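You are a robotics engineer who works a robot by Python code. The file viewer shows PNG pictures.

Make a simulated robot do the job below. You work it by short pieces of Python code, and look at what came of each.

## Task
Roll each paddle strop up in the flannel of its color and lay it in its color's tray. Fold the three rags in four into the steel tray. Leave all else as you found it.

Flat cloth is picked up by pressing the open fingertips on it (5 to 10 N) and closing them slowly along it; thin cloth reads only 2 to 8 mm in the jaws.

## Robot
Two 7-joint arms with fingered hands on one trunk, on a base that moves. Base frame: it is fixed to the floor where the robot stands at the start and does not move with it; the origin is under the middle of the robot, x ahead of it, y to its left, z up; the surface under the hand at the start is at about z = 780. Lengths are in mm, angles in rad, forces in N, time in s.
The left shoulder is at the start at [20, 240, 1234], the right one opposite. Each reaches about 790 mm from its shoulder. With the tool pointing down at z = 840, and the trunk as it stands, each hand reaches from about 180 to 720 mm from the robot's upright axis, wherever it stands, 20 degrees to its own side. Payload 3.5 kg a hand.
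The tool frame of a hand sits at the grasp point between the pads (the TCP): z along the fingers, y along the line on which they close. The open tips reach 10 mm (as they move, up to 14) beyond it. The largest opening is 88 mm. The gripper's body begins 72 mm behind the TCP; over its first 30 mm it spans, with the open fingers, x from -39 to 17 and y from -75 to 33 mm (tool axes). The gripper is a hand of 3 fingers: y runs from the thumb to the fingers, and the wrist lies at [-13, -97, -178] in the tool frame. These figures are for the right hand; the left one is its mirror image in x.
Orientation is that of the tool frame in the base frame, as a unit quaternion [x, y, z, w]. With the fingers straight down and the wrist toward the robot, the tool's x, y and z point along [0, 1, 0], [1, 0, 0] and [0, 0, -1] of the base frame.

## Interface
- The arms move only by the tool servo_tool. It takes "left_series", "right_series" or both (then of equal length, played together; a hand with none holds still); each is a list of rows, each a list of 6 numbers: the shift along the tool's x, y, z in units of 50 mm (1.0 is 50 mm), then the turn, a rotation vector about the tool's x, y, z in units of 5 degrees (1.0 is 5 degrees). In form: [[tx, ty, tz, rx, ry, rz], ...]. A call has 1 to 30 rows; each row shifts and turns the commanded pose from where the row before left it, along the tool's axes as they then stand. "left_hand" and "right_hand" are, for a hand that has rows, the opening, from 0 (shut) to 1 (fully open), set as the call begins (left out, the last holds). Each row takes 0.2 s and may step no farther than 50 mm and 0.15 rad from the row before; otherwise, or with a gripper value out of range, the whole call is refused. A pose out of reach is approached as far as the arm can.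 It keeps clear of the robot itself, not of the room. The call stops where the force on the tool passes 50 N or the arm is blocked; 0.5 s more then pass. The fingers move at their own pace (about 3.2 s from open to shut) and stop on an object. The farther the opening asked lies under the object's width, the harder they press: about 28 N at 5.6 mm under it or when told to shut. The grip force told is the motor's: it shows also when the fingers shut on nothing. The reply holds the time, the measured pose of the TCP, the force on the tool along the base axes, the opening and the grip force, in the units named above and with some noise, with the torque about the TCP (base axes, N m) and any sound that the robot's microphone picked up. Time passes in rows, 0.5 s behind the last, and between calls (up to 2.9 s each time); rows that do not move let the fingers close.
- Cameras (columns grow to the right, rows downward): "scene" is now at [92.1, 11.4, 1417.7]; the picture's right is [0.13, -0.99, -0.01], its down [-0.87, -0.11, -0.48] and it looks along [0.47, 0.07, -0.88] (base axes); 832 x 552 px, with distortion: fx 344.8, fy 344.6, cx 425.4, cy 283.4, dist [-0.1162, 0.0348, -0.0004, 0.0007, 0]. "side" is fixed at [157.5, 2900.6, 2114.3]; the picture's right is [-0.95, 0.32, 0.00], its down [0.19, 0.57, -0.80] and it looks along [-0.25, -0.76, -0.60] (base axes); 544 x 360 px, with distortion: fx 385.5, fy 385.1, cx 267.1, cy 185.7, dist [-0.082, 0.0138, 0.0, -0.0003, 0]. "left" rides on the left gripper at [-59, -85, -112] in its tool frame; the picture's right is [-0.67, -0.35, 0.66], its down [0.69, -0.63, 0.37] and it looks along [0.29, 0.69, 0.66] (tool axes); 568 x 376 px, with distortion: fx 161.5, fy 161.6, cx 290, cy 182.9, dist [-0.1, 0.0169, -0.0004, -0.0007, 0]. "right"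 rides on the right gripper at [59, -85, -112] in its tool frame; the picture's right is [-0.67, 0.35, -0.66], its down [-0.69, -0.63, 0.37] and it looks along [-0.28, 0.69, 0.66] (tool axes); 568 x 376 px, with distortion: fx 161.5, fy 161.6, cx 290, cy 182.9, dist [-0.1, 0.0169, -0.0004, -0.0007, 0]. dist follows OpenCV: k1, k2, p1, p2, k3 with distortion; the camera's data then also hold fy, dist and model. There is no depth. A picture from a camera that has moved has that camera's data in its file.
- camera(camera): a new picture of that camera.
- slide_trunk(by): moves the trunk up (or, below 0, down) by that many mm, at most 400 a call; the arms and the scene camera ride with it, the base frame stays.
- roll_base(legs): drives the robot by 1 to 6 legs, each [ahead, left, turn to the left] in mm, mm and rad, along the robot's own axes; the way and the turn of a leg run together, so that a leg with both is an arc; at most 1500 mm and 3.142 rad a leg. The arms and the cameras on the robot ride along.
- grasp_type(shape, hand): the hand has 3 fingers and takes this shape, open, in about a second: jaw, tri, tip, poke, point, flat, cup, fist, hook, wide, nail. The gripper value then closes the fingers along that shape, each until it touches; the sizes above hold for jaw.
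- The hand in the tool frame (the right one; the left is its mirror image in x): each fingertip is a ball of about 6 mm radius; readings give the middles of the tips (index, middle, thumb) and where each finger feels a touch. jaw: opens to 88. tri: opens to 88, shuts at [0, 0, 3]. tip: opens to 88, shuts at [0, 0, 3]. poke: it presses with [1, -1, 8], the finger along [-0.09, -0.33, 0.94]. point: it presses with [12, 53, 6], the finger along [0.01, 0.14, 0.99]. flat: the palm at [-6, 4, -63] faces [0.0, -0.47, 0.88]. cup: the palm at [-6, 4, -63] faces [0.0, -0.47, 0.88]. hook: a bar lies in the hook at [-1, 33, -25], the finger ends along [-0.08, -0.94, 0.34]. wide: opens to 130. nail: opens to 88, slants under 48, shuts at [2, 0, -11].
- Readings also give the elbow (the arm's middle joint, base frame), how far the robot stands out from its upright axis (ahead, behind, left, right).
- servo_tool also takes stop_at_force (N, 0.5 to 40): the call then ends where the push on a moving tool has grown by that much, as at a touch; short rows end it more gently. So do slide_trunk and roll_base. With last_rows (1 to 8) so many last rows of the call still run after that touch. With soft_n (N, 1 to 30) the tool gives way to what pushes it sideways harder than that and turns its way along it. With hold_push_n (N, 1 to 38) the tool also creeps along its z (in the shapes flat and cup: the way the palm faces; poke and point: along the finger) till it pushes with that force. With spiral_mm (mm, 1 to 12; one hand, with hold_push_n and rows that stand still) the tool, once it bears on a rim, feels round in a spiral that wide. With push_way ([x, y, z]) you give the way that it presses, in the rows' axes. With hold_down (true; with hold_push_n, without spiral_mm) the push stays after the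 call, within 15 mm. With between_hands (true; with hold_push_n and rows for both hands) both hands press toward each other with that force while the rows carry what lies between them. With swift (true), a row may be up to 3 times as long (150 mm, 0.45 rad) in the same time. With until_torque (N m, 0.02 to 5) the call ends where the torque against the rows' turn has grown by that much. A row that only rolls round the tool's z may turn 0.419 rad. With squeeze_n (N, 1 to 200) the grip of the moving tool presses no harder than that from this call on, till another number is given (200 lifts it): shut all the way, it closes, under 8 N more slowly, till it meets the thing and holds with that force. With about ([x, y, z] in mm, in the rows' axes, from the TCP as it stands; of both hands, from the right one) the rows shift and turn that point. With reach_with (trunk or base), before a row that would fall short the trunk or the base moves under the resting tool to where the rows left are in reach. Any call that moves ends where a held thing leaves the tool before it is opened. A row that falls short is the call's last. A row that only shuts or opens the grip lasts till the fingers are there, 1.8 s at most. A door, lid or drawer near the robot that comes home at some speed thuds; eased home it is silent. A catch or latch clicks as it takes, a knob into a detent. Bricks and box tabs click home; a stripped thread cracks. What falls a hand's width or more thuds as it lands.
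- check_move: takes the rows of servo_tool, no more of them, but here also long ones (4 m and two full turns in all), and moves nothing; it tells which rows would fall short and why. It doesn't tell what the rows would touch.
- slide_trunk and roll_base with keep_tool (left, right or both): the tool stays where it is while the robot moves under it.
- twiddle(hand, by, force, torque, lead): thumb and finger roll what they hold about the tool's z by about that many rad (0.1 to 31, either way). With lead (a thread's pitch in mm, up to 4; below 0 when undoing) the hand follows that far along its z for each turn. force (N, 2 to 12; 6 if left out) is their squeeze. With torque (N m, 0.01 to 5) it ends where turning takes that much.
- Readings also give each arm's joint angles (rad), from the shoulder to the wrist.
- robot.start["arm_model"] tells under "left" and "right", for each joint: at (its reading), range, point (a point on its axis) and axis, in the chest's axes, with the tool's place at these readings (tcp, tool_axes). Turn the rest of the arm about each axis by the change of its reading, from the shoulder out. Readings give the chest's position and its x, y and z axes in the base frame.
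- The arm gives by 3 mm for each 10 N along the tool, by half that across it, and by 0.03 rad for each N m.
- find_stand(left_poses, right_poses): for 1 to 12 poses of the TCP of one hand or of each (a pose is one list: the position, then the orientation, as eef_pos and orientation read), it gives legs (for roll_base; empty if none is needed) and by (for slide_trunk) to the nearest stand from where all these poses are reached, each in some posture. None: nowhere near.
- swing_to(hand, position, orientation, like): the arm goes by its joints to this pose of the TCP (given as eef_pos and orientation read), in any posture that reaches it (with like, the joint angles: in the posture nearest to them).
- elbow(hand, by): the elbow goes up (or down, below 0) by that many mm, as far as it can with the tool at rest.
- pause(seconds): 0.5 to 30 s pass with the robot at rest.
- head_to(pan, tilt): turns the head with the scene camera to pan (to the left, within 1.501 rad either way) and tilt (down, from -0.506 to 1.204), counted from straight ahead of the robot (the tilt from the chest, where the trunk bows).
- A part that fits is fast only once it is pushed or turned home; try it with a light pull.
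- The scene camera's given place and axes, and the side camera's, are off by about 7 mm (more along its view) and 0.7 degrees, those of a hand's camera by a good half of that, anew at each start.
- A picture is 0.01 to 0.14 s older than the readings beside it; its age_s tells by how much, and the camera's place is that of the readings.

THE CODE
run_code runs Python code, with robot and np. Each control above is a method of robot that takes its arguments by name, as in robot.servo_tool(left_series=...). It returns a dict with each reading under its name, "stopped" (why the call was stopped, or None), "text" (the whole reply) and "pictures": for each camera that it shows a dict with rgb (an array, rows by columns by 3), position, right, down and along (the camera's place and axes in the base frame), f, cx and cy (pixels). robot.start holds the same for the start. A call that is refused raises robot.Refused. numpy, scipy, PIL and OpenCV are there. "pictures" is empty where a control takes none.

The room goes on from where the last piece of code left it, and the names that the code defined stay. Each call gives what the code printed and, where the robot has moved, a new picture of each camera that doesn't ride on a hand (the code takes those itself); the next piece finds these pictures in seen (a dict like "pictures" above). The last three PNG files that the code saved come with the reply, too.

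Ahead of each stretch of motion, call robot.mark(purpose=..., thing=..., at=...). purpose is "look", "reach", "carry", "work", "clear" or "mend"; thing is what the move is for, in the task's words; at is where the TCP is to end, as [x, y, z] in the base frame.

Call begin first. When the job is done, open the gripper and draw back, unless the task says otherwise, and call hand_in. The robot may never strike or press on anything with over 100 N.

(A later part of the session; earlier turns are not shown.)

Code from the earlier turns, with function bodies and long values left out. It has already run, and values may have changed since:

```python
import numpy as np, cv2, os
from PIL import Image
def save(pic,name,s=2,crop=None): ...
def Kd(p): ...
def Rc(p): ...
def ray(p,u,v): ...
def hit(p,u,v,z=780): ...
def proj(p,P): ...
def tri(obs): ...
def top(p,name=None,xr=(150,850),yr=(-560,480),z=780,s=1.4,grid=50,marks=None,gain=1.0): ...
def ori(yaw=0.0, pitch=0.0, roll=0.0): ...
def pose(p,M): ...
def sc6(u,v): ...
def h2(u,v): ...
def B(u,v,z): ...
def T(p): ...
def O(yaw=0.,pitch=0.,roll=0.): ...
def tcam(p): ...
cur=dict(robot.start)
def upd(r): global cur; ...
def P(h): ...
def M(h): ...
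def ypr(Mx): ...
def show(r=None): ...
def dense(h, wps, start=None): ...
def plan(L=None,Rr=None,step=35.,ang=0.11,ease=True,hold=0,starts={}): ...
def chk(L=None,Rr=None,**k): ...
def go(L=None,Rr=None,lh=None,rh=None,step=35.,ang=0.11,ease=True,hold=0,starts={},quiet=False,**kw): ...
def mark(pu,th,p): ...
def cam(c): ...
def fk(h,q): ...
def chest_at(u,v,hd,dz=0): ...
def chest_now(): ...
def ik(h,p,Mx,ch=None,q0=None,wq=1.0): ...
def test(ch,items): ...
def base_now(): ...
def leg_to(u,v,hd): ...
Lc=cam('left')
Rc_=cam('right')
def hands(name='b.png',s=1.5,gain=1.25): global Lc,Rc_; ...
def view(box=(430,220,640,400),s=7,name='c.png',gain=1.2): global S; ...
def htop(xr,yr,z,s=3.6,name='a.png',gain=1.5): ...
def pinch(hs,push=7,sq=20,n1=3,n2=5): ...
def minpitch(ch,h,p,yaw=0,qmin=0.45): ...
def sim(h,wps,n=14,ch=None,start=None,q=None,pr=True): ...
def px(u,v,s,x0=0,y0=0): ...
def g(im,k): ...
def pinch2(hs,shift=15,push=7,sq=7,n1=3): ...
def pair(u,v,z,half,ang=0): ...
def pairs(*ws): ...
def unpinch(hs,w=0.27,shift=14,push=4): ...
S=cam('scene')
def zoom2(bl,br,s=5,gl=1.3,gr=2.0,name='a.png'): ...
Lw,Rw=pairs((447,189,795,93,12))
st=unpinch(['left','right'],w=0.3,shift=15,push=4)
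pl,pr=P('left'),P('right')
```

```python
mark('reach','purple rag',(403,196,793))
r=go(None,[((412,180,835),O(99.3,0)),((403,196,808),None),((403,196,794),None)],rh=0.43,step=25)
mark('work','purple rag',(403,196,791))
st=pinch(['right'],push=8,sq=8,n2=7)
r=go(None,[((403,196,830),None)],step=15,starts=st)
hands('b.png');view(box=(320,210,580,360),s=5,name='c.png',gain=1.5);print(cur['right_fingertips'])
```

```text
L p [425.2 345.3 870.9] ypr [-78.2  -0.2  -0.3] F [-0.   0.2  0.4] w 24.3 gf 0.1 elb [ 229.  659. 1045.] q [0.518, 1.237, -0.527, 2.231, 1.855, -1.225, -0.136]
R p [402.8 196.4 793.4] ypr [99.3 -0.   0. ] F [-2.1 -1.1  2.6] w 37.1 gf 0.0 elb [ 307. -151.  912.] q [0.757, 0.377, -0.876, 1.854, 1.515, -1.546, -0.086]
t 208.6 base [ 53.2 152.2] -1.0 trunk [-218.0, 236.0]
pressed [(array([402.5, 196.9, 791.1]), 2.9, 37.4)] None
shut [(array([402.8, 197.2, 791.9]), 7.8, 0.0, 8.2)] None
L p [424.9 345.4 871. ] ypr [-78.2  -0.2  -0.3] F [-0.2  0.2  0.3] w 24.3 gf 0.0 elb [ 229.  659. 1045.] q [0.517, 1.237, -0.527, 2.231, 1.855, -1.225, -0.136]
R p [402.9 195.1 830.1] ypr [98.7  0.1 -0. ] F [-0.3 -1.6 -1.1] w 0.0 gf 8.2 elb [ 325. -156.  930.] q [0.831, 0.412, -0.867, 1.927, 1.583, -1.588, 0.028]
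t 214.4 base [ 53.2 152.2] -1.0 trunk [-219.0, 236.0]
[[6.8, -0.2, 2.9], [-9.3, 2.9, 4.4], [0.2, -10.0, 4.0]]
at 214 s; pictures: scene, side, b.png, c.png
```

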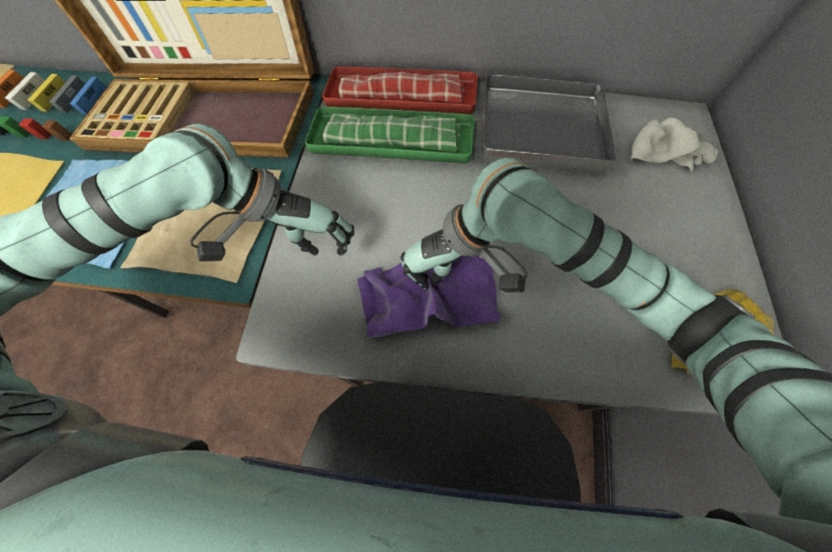

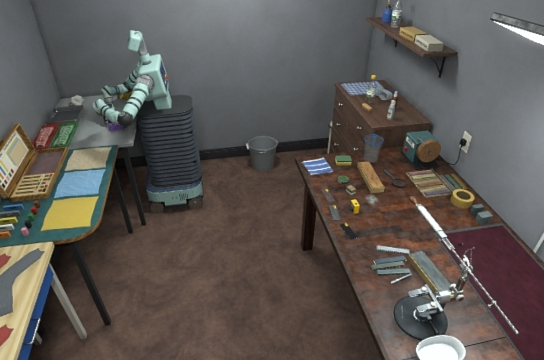

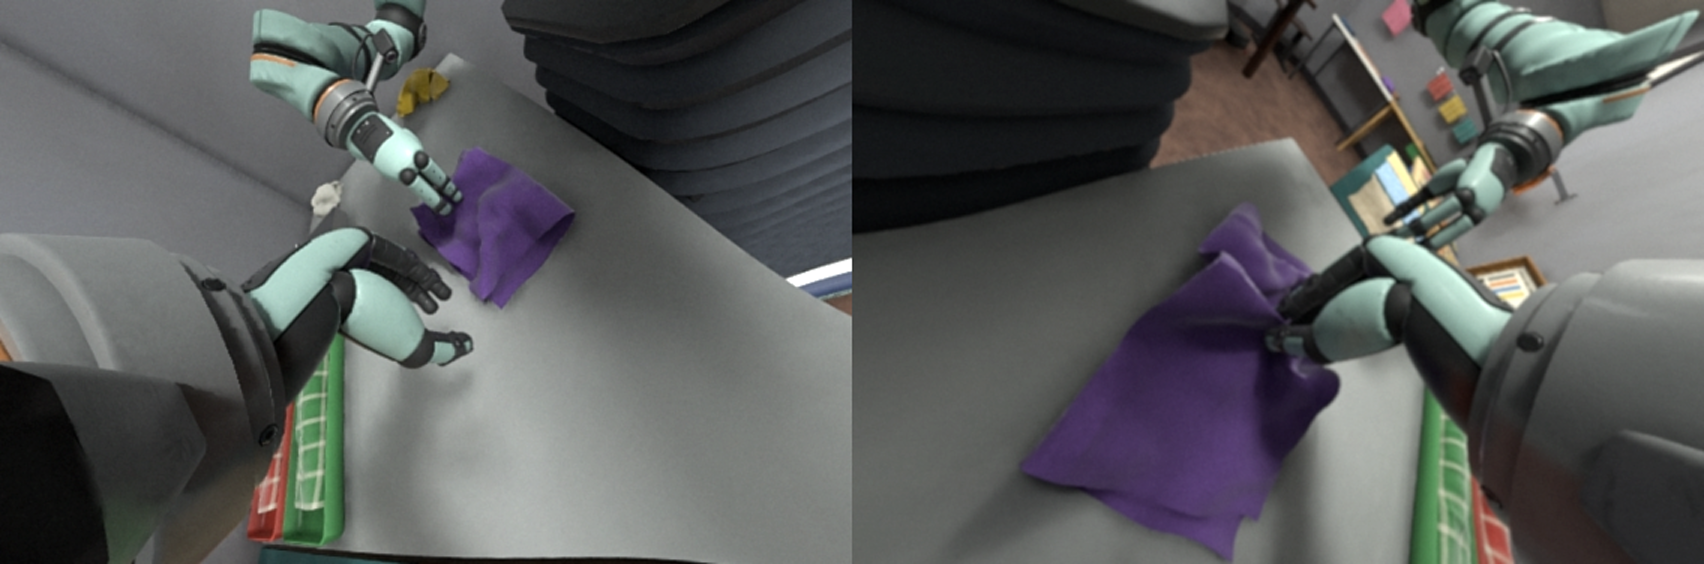

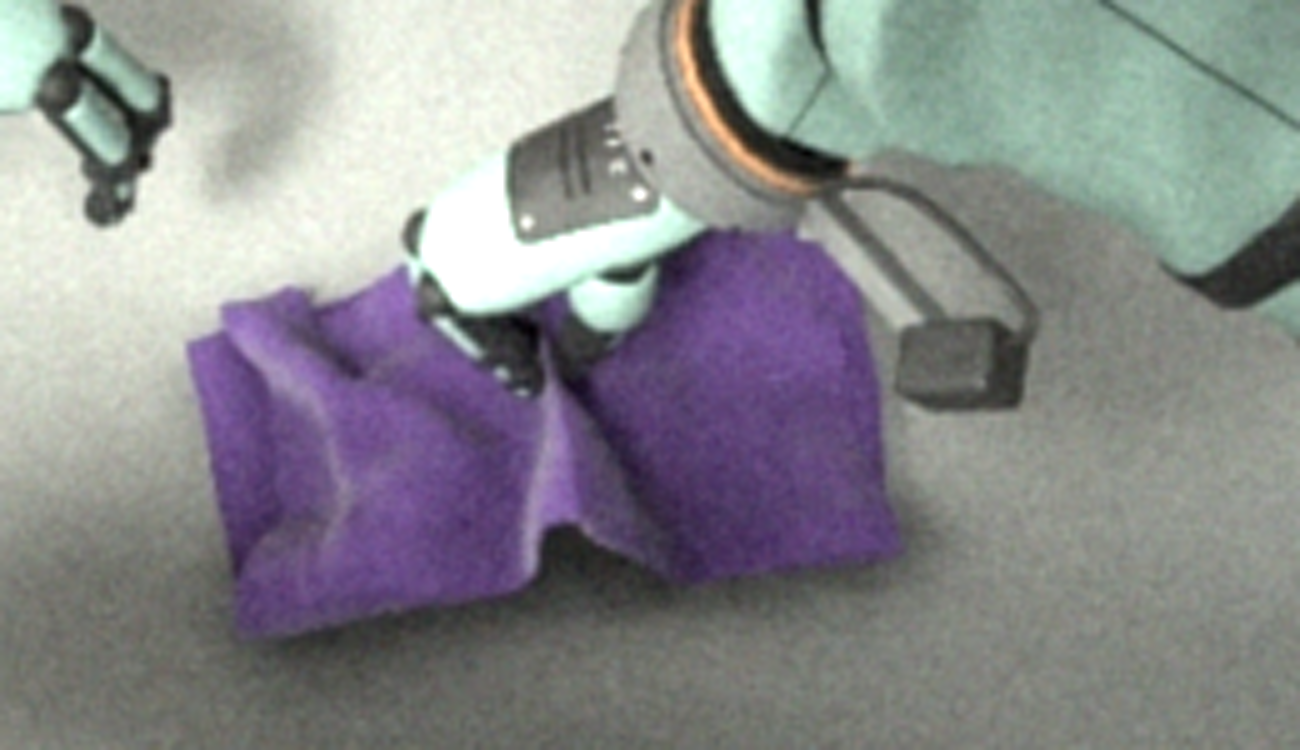

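```python
zoom2((250,80,400,220),(100,130,350,376),s=1) if False else None
a=cv2.resize(g(Lc['rgb'],1.5)[80:220,250:400],None,fx=6,fy=6,interpolation=cv2.INTER_CUBIC)
b=cv2.resize(g(Rc_['rgb'],2.0)[130:376,100:350],(854,840),interpolation=cv2.INTER_CUBIC)
Image.fromarray(np.hstack([a,b])).save('a.png')
print(cur.keys())
```

```text
dict_keys(['stopped', 'text', 't', 'left_eef_pos', 'left_orientation', 'left_ft_force', 'left_moment', 'left_grip_width', 'left_grip_force', 'left_shape', 'left_fingertips', 'left_joint angles', 'left_elbow', 'right_eef_pos', 'right_orientation', 'right_ft_force', 'right_moment', 'right_grip_width', 'right_grip_force', 'right_shape', 'right_fingertips', 'right_joint angles', 'right_elbow', 'trunk travel left (down, up)', 'robot x, y, heading', 'stands out', 'chest position', 'chest axes', 'head pan, tilt', 'pictures', 'arm_model', "left joints allow a turn about the tool's z of", "right joints allow a turn about the tool's z of", 'left_touch', 'left_mean force', 'right_mean force', 'right_touch', 'left hand out of reach, approached as far as the arm can'])
at 214 s; pictures: a.png
```

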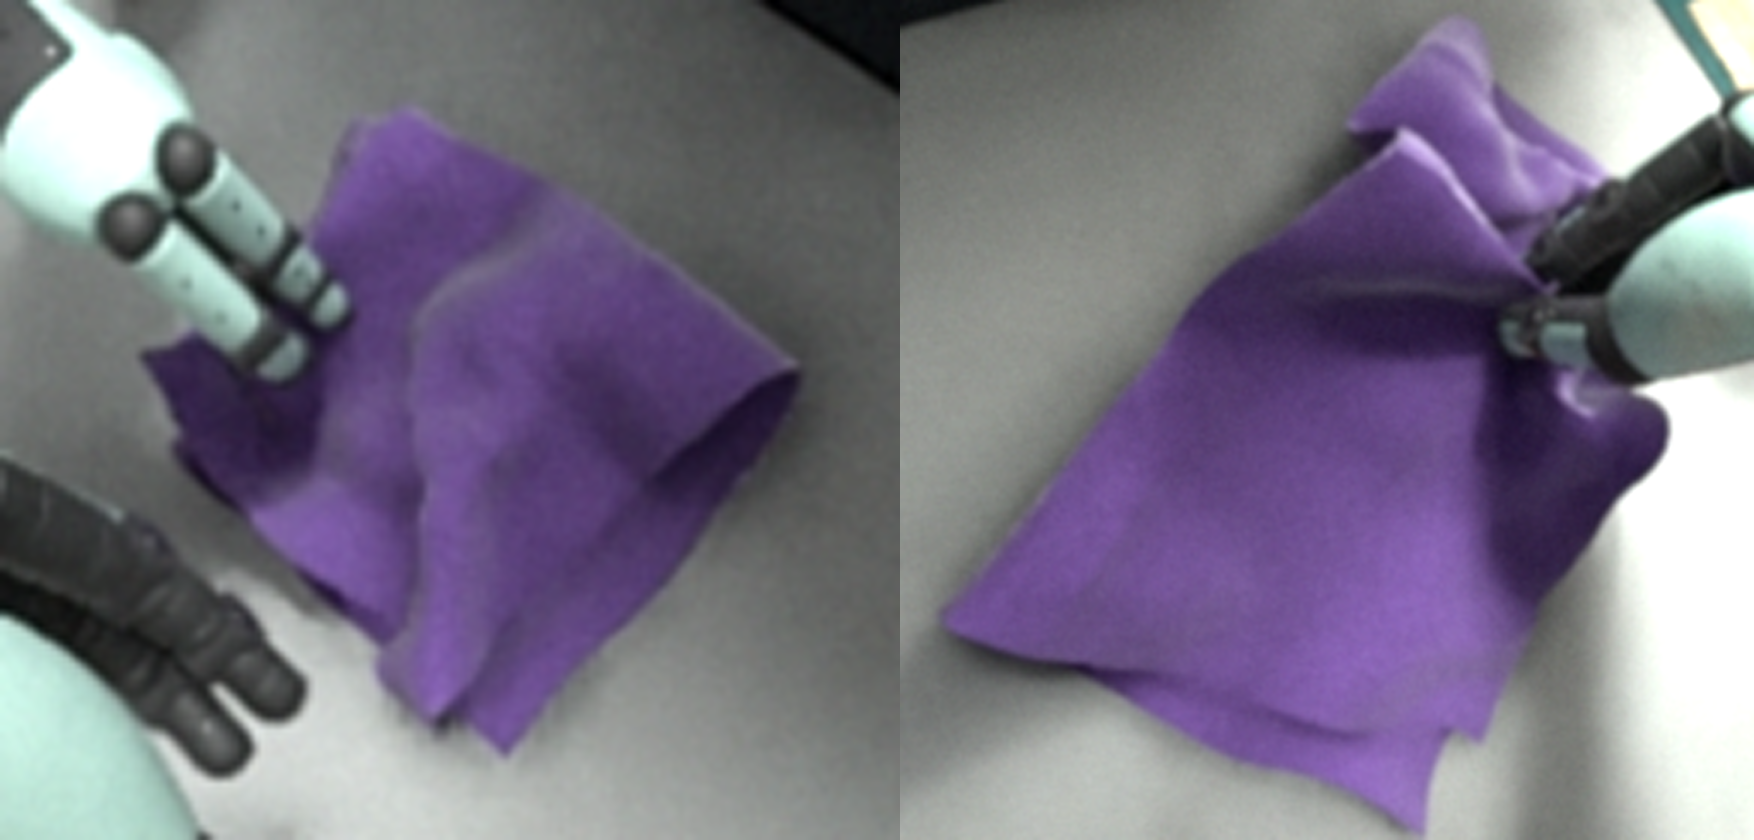

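```python
Lp=lambda x,y:(250+x/6,80+y/6);Rp=lambda x,y:(100+(x-900)/3.416,130+y/3.415)
print('bottom L',hit(Lc,*Lp(505,755),784),'top L',hit(Lc,*Lp(440,722),795))
print('bottom R',hit(Rc_,*Rp(1424,833),783),'top R',hit(Rc_,*Rp(1482,742),787))
print('fold L',hit(Lc,*Lp(800,372),792),'fold R',hit(Rc_,*Rp(942,622),786))
for q in [(140,355),(178,440),(245,505)]:
    print(q,[hit(Lc,*Lp(*q),z).round() for z in (783,800,815)])
print([hit(Rc_,*Rp(1668,430),z).round() for z in (783,800,815)])
print(cur['right_touch'])
```

```text
bottom L [415.  314.9 784. ] top L [422.7 304.8 795. ]
bottom R [486.1  91.1 783. ] top R [487.4 113.  787. ]
fold L [316.7 276.8 792. ] fold R [367.8  74.  786. ]
(140, 355) [array([490.,  73., 783.]), array([478., 102., 800.]), array([468., 128., 815.])]
(178, 440) [array([482., 137., 783.]), array([471., 160., 800.]), array([461., 181., 815.])]
(245, 505) [array([463., 189., 783.]), array([453., 208., 800.]), array([445., 225., 815.])]
[array([514., 239., 783.]), array([497., 225., 800.]), array([482., 212., 815.])]
[None, None, [1.2, -12.8, 11.0]]
at 214 s; pictures: none, as the robot has not moved
```

```python
mark('carry','purple rag',(410,190,875))
r=go(None,[((410,190,872),O(95,0))],step=18)
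hands('b.png');view(box=(320,210,580,360),s=5,name='c.png',gain=1.5)
a=cv2.resize(g(Lc['rgb'],1.5)[80:220,250:400],None,fx=6,fy=6,interpolation=cv2.INTER_CUBIC)
b=cv2.resize(g(Rc_['rgb'],2.0)[130:376,100:350],(854,840),interpolation=cv2.INTER_CUBIC)
Image.fromarray(np.hstack([a,b])).save('a.png')
```

```text
L p [425.  345.4 870.9] ypr [-78.2  -0.2  -0.3] F [-0.2  0.1  0.3] w 24.3 gf 0.0 elb [ 229.  659. 1045.] q [0.517, 1.237, -0.527, 2.229, 1.854, -1.225, -0.136]
R p [409.8 189.9 870.9] ypr [95.7 -0.1 -0. ] F [-1.7 -2.4 -1.5] w 0.0 gf 7.7 elb [ 342. -161.  951.] q [0.908, 0.449, -0.831, 1.99, 1.648, -1.639, 0.178]
t 216.1 base [ 53.2 152.2] -1.0 trunk [-219.0, 236.0]
at 216 s; pictures: scene, side, b.png, c.png, a.png
```

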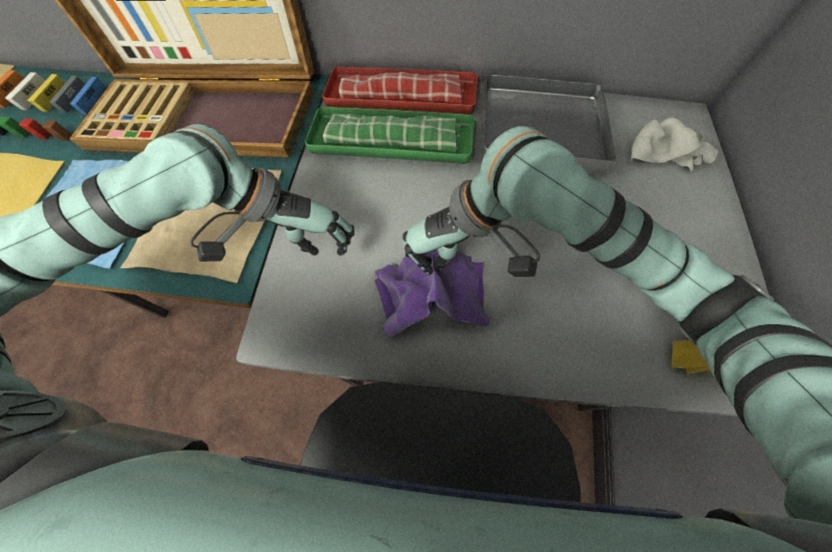

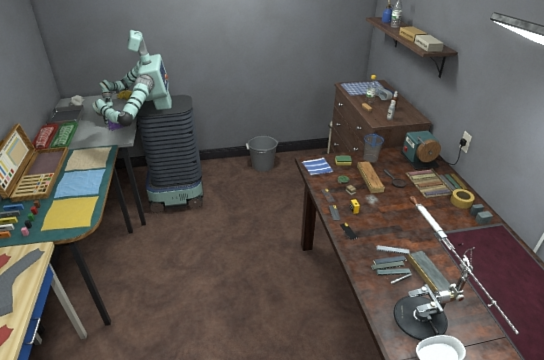

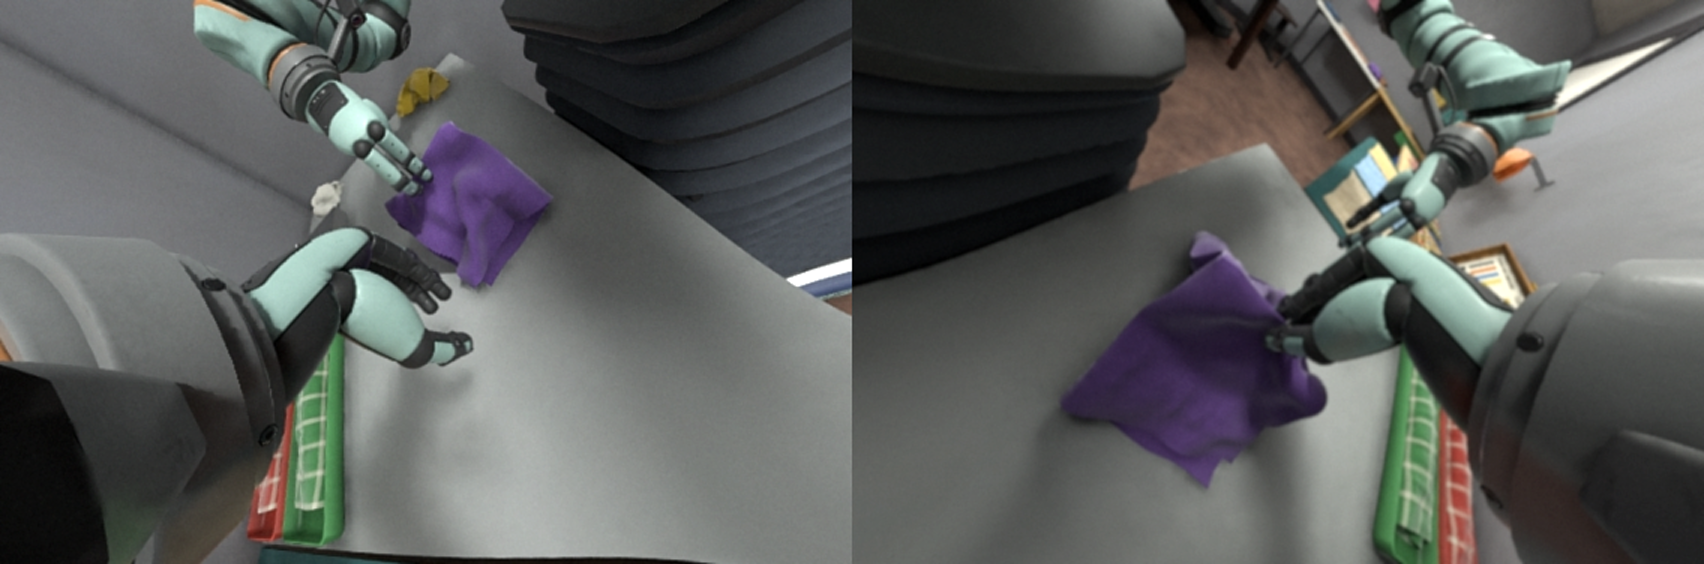

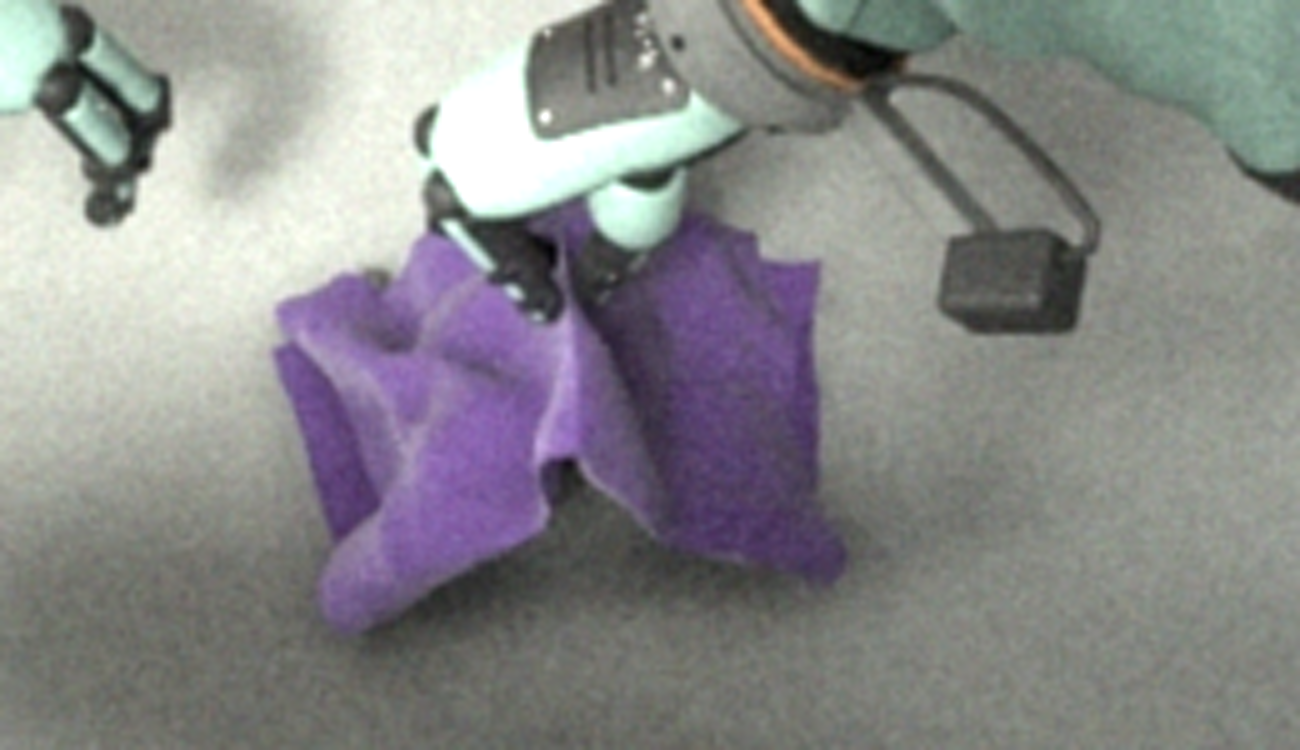

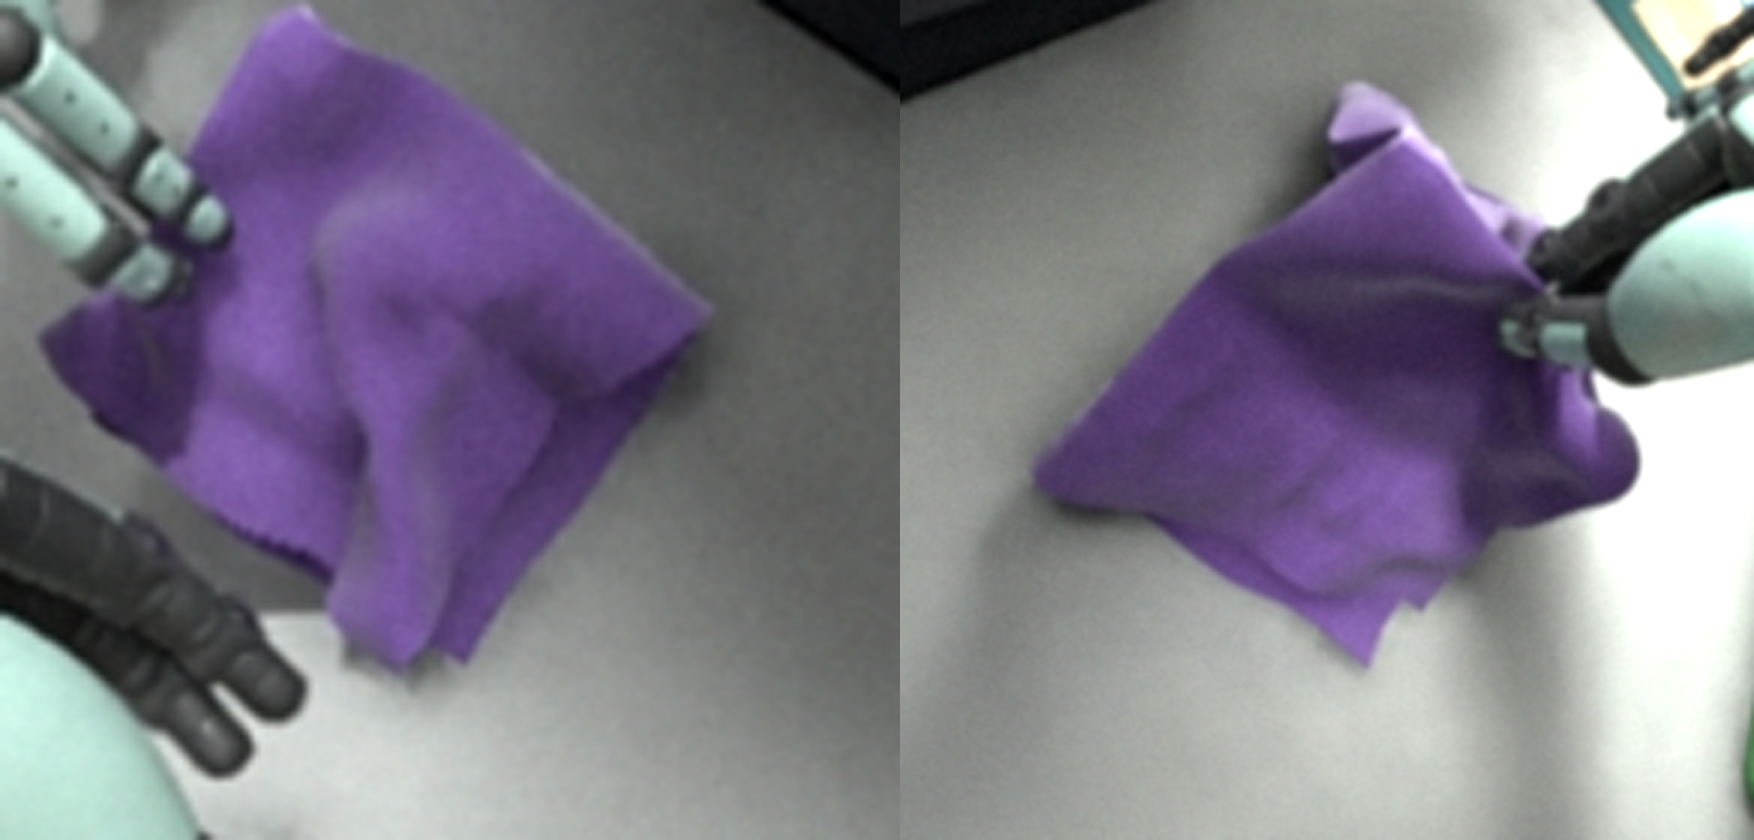

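```python
for (bu,bv,hd) in [(53,152,-1),(45,152,8),(35,160,15)]:
  for dz in (-90,-150,-200):
    ch=chest_at(bu,bv,hd,dz)
    print((bu,bv,hd,dz),[minpitch(ch,'right',p,yaw=y) for p,y in [((845,40,915),5),((800,40,860),5),((758,40,803),5),((845,-50,915),0),((758,-50,803),0)]])
S=cam('scene');top(S,'a.png',xr=(660,960),yr=(-180,160),z=822,s=3,grid=20,gain=1.6);top(S,'c.png',xr=(660,960),yr=(-180,160),z=783,s=3,grid=20,gain=1.6);
```

```text
(53, 152, -1, -90) [None, (24, [366.0, -59.0, 1023.0]), (9, [362.0, -51.0, 1018.0]), None, (6, [361.0, -95.0, 1011.0])]
(53, 152, -1, -150) [(36, [384.0, -54.0, 1014.0]), (15, [382.0, -52.0, 1008.0]), (3, [375.0, -51.0, 986.0]), (30, [387.0, -95.0, 1017.0]), (0, [375.0, -93.0, 983.0])]
(53, 152, -1, -200) [(33, [390.0, -56.0, 988.0]), (12, [390.0, -47.0, 992.0]), (0, [384.0, -48.0, 964.0]), (27, [394.0, -91.0, 999.0]), (0, [379.0, -98.0, 942.0])]
(45, 152, 8, -90) [(24, [407.0, -53.0, 1053.0]), (9, [399.0, -52.0, 1035.0]), (0, [386.0, -54.0, 1006.0]), (18, [412.0, -86.0, 1067.0]), (0, [377.0, -104.0, 992.0])]
(45, 152, 8, -150) [(18, [419.0, -44.0, 1039.0]), (3, [415.0, -42.0, 1022.0]), (0, [389.0, -63.0, 951.0]), (15, [420.0, -85.0, 1039.0]), (0, [381.0, -112.0, 941.0])]
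(45, 152, 8, -200) [(18, [422.0, -45.0, 1009.0]), (3, [418.0, -44.0, 988.0]), (0, [396.0, -64.0, 914.0]), (15, [423.0, -85.0, 1011.0]), (0, [389.0, -114.0, 905.0])]
(35, 160, 15, -90) [(15, [426.0, -44.0, 1057.0]), (0, [423.0, -36.0, 1050.0]), (0, [387.0, -63.0, 979.0]), (12, [427.0, -82.0, 1063.0]), (0, [378.0, -112.0, 974.0])]
(35, 160, 15, -150) [(12, [435.0, -39.0, 1032.0]), (0, [426.0, -43.0, 1000.0]), (0, [394.0, -69.0, 930.0]), (9, [437.0, -76.0, 1041.0]), (0, [384.0, -118.0, 926.0])]
(35, 160, 15, -200) [(12, [439.0, -37.0, 1007.0]), (0, [432.0, -42.0, 969.0]), (0, [403.0, -68.0, 895.0]), (9, [440.0, -74.0, 1017.0]), (0, [394.0, -119.0, 892.0])]
at 216 s; pictures: a.png, c.png
```

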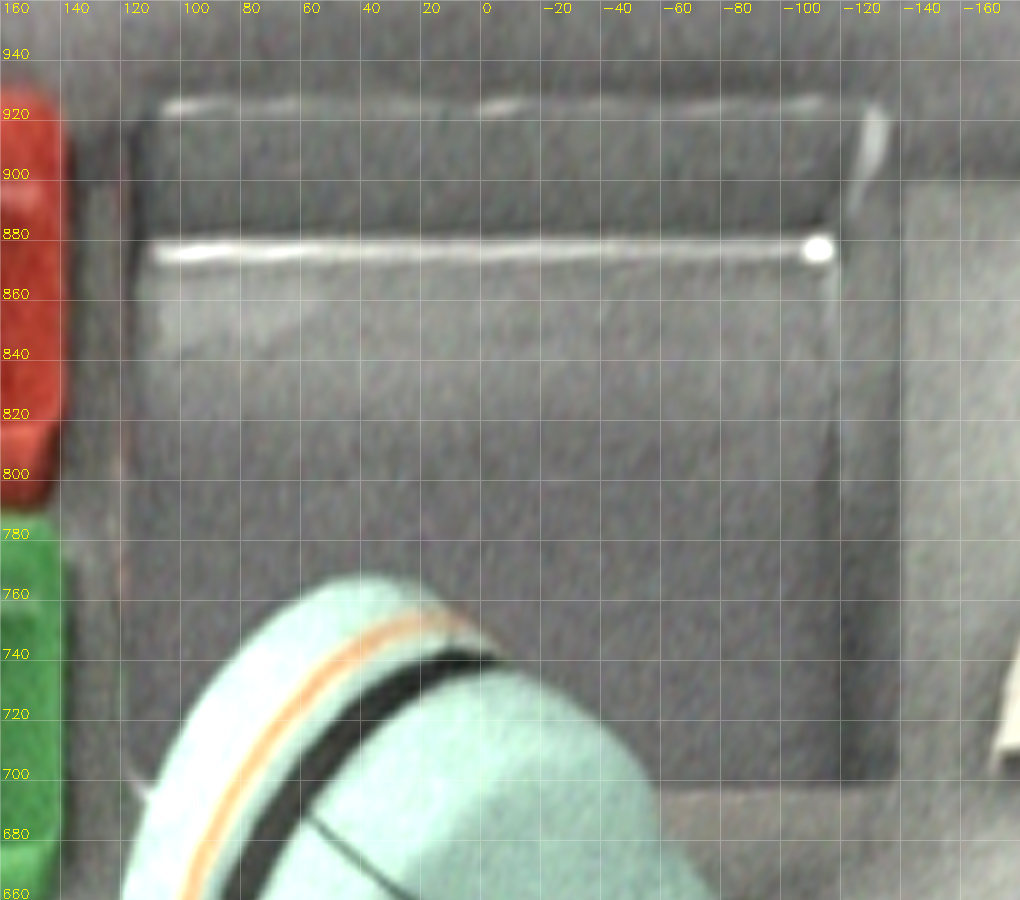

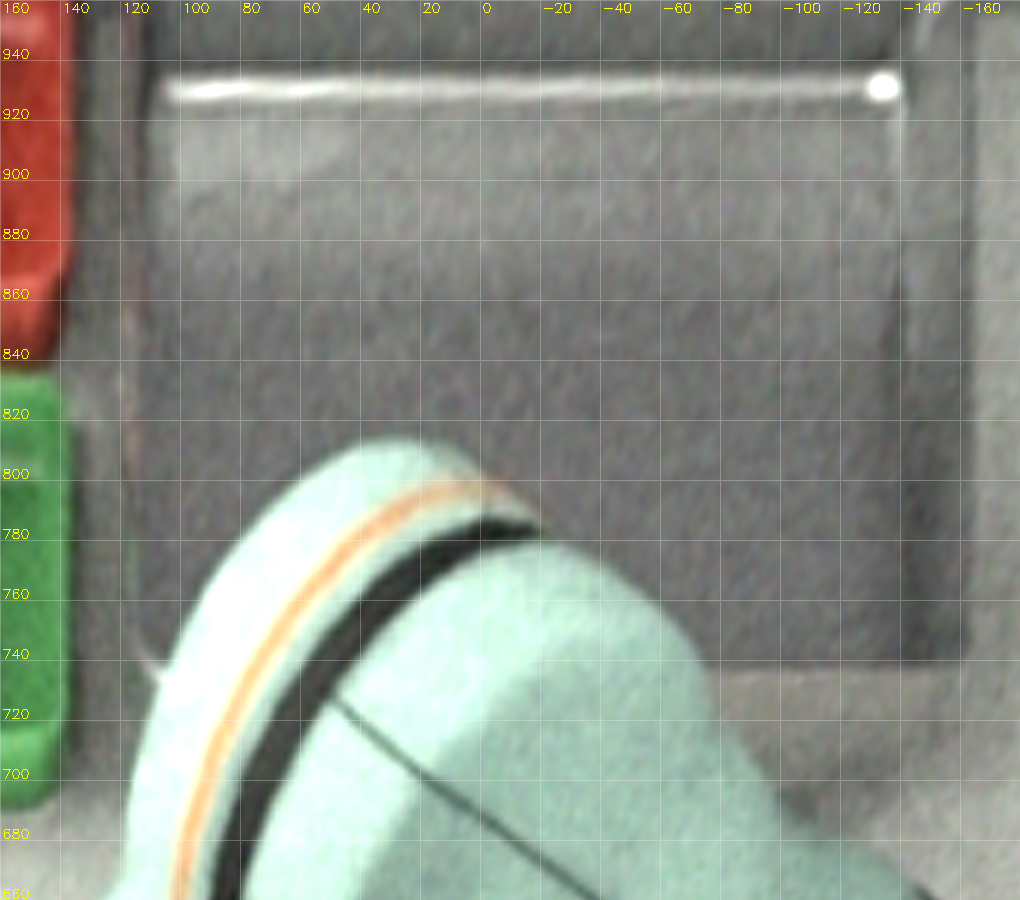

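```python
mark('carry','purple rag',(640,20,950))
r=go(None,[((425,180,935),O(85,0)),((530,100,955),O(40,15)),((640,10,950),O(-4,40))],step=35,ang=0.13)
hands('b.png');view(box=(400,60,660,260),s=4.5,name='c.png',gain=1.4)
```

```text
L p [425.1 345.3 870.9] ypr [-78.2  -0.2  -0.3] F [-0.2  0.8 -0.9] w 24.3 gf 0.1 elb [ 229.  659. 1045.] q [0.517, 1.237, -0.527, 2.229, 1.854, -1.225, -0.136]
R p [638.6   7.4 949.4] ypr [-4.3 40.   0.3] F [-4.8 -1.   1.8] w 0.0 gf 8.1 elb [ 273. -183.  898.] q [0.607, 0.431, -0.494, 2.014, 0.063, -1.429, 1.281]
t 219.9 base [ 53.2 152.2] -1.0 trunk [-219.0, 236.0]
at 220 s; pictures: scene, side, b.png, c.png
```

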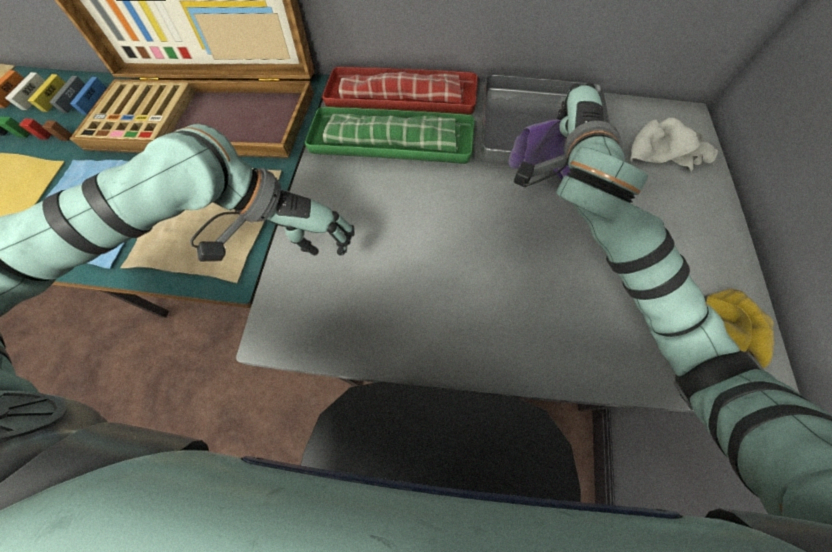

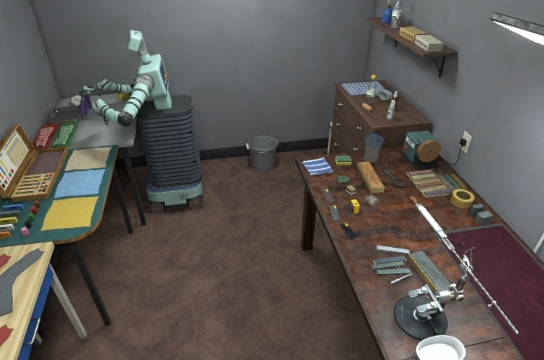

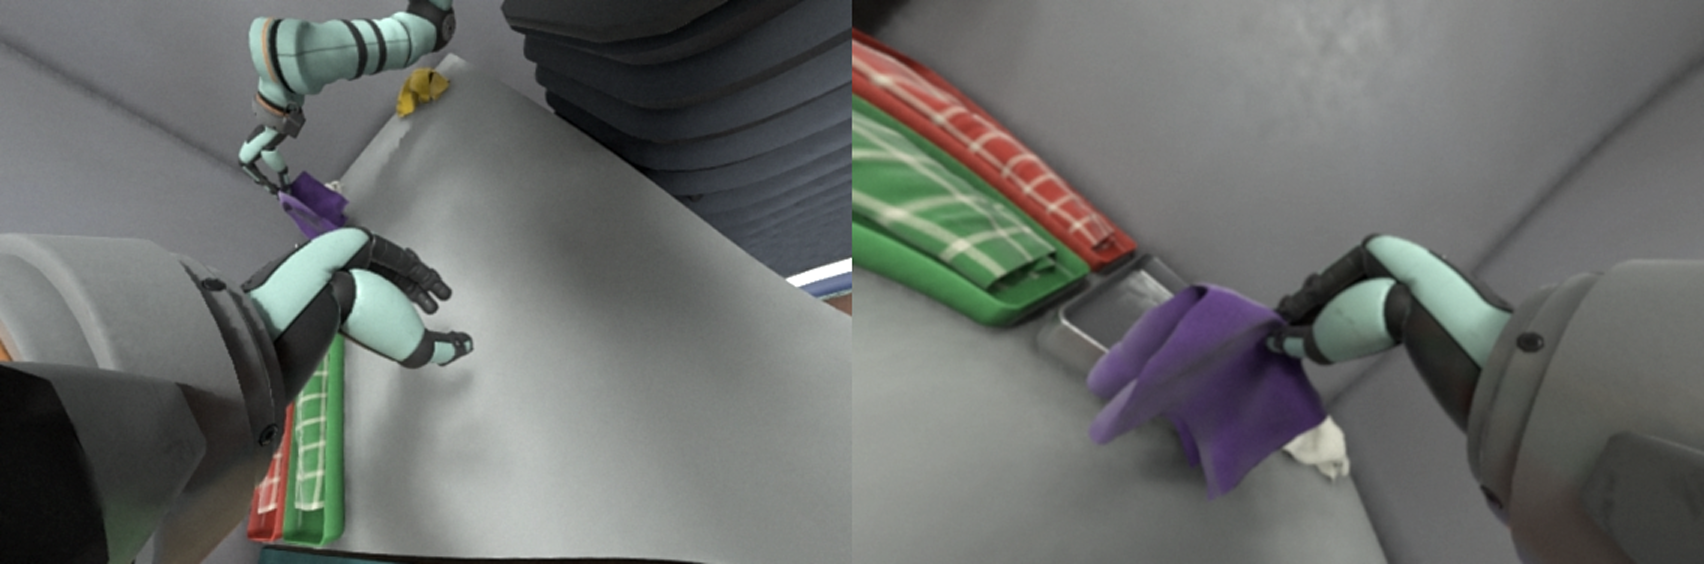

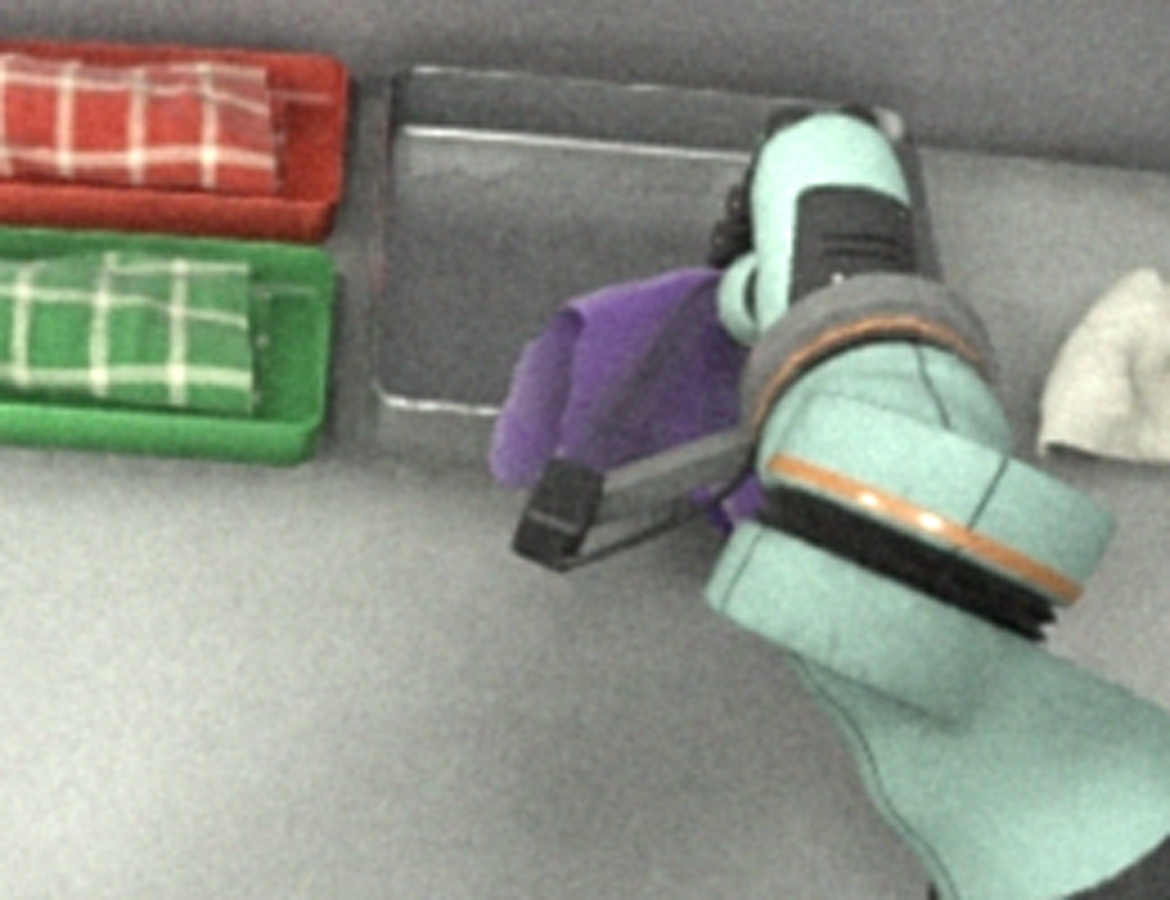

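```python
a=cv2.resize(g(Lc['rgb'],1.7)[90:180,160:250],None,fx=9,fy=9,interpolation=cv2.INTER_CUBIC)
b=cv2.resize(g(Rc_['rgb'],2.0)[170:350,145:335],(855,810),interpolation=cv2.INTER_CUBIC)
Image.fromarray(np.hstack([a,b])).save('a.png')
Sp=lambda x,y:(400+x/4.5,60+y/4.5)
print(tri([(S,*Sp(500,480)),(Rc_,(1092-852)/1.5,385/1.5)]))
print(tri([(S,*Sp(570,310)),(Rc_,(1198-852)/1.5,287/1.5)]))
print(tri([(S,*Sp(722,530)),(Rc_,(1193-852)/1.5,467/1.5)]))
for q in [(1095,438),(1213,497),(1325,415)]:
    print([hit(Rc_,(q[0]-852)/1.5,q[1]/1.5,z).round() for z in (830,850,880,920)])
```

```text
(array([690. ,  56.1, 784.2]), [0.6408364922065254, 0.6408364922066865])
(array([628.6,  60.3, 935.9]), [1.7680404593304568, 1.7680404593305619])
(array([618.5, -18.7, 843. ]), [1.8230654306820155, 1.8230654306819074])
[array([617.,  43., 830.]), array([602.,  47., 850.]), array([580.,  54., 880.]), array([551.,  63., 920.])]
[array([612., -45., 830.]), array([598., -29., 850.]), array([577.,  -5., 880.]), array([549.,  27., 920.])]
[array([ 811., -289.,  830.]), array([ 771., -241.,  850.]), array([ 710., -168.,  880.]), array([630., -72., 920.])]
at 220 s; pictures: a.png
```

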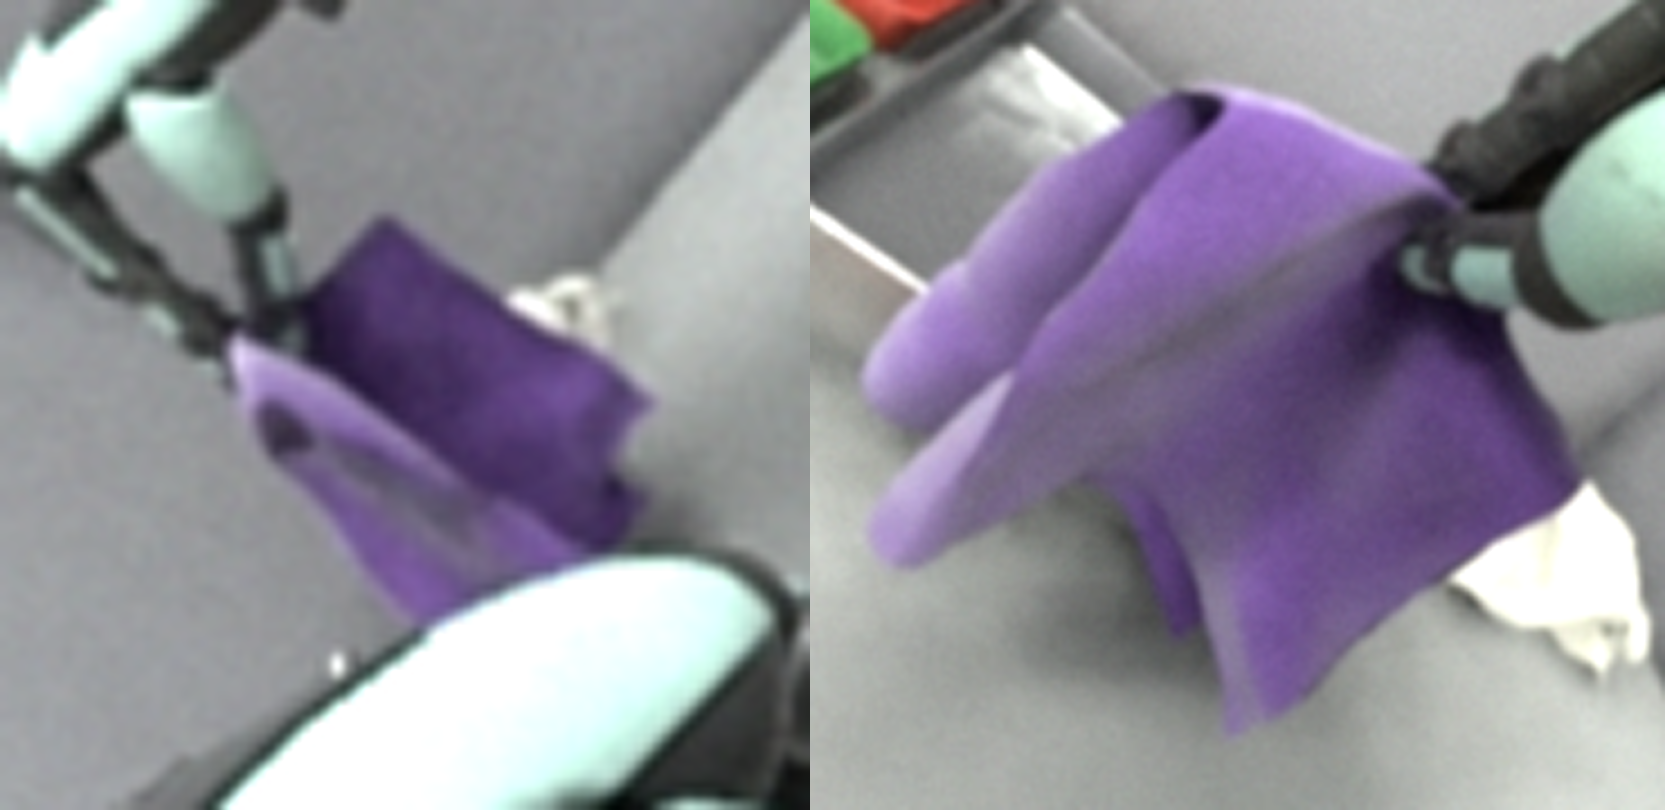

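```python
for (bu,bv,hd) in [(45,152,8),(35,160,15),(32,170,20),(30,190,28)]:
  for dz in (-90,-150):
    ch=chest_at(bu,bv,hd,dz)
    print((bu,bv,hd,dz),[minpitch(ch,'right',p,yaw=y) for p,y in [((842,48,803),0),((842,-66,803),0),((842,-10,820),0),((750,-195,795),0)]],[minpitch(ch,'left',p,yaw=y) for p,y in [((570,280,795),-90),((570,280,1060),-90)]])
print(cur['stands out'])
```

```text
(45, 152, 8, -90) [None, None, None, (0, [371.0, -167.0, 1006.0])] [(0, [297.0, 407.0, 970.0]), (0, [346.0, 462.0, 1098.0])]
(45, 152, 8, -150) [(36, [390.0, -40.0, 957.0]), (24, [398.0, -99.0, 972.0]), (24, [400.0, -74.0, 974.0]), (0, [368.0, -181.0, 951.0])] [(0, [304.0, 426.0, 922.0]), (0, [353.0, 456.0, 1084.0])]
(35, 160, 15, -90) [None, (30, [396.0, -92.0, 996.0]), (24, [404.0, -65.0, 1008.0]), (0, [369.0, -172.0, 992.0])] [None, (0, [319.0, 407.0, 1127.0])]
(35, 160, 15, -150) [(18, [418.0, -32.0, 978.0]), (15, [417.0, -91.0, 978.0]), (12, [426.0, -57.0, 997.0]), (0, [368.0, -186.0, 942.0])] [(0, [296.0, 391.0, 977.0]), (0, [321.0, 394.0, 1120.0])]
(32, 170, 20, -90) [(18, [422.0, -22.0, 1013.0]), (18, [415.0, -86.0, 1007.0]), (12, [429.0, -50.0, 1027.0]), (0, [368.0, -174.0, 985.0])] [None, None]
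(32, 170, 20, -150) [(9, [437.0, -20.0, 987.0]), (9, [432.0, -82.0, 981.0]), (6, [441.0, -49.0, 997.0]), (0, [369.0, -187.0, 938.0])] [None, None]
(30, 190, 28, -90) [(3, [456.0, 0.0, 1028.0]), (6, [445.0, -62.0, 1020.0]), (3, [451.0, -38.0, 1023.0]), (0, [368.0, -169.0, 983.0])] [None, None]
(30, 190, 28, -150) [(0, [461.0, -7.0, 981.0]), (0, [459.0, -59.0, 993.0]), (0, [459.0, -41.0, 983.0]), (0, [369.0, -183.0, 939.0])] [None, None]
[600.0, 260.0, 580.0, 400.0]
at 220 s; pictures: none, as the robot has not moved
```

```python
S=cam('scene');save(g(S['rgb'],2.2),'a.png',3,(230,340,680,552))
print([hit(S,362,384,z).round() for z in (0,200,400)],[hit(S,345,379,z).round() for z in (0,200,400)])
sd=cam('side');save(g(sd['rgb'],1.6),'b.png',6,(60,90,240,250))
print(leg_to(31,178,24))
```

```text
[array([322., 441.,   0.]), array([302., 399., 200.]), array([282., 356., 400.])] [array([332., 509.,   0.]), array([310., 456., 200.]), array([289., 404., 400.])]
[-16.77788129276582, 29.975440773320635, 0.4362339973270701]
at 220 s; pictures: a.png, b.png
```

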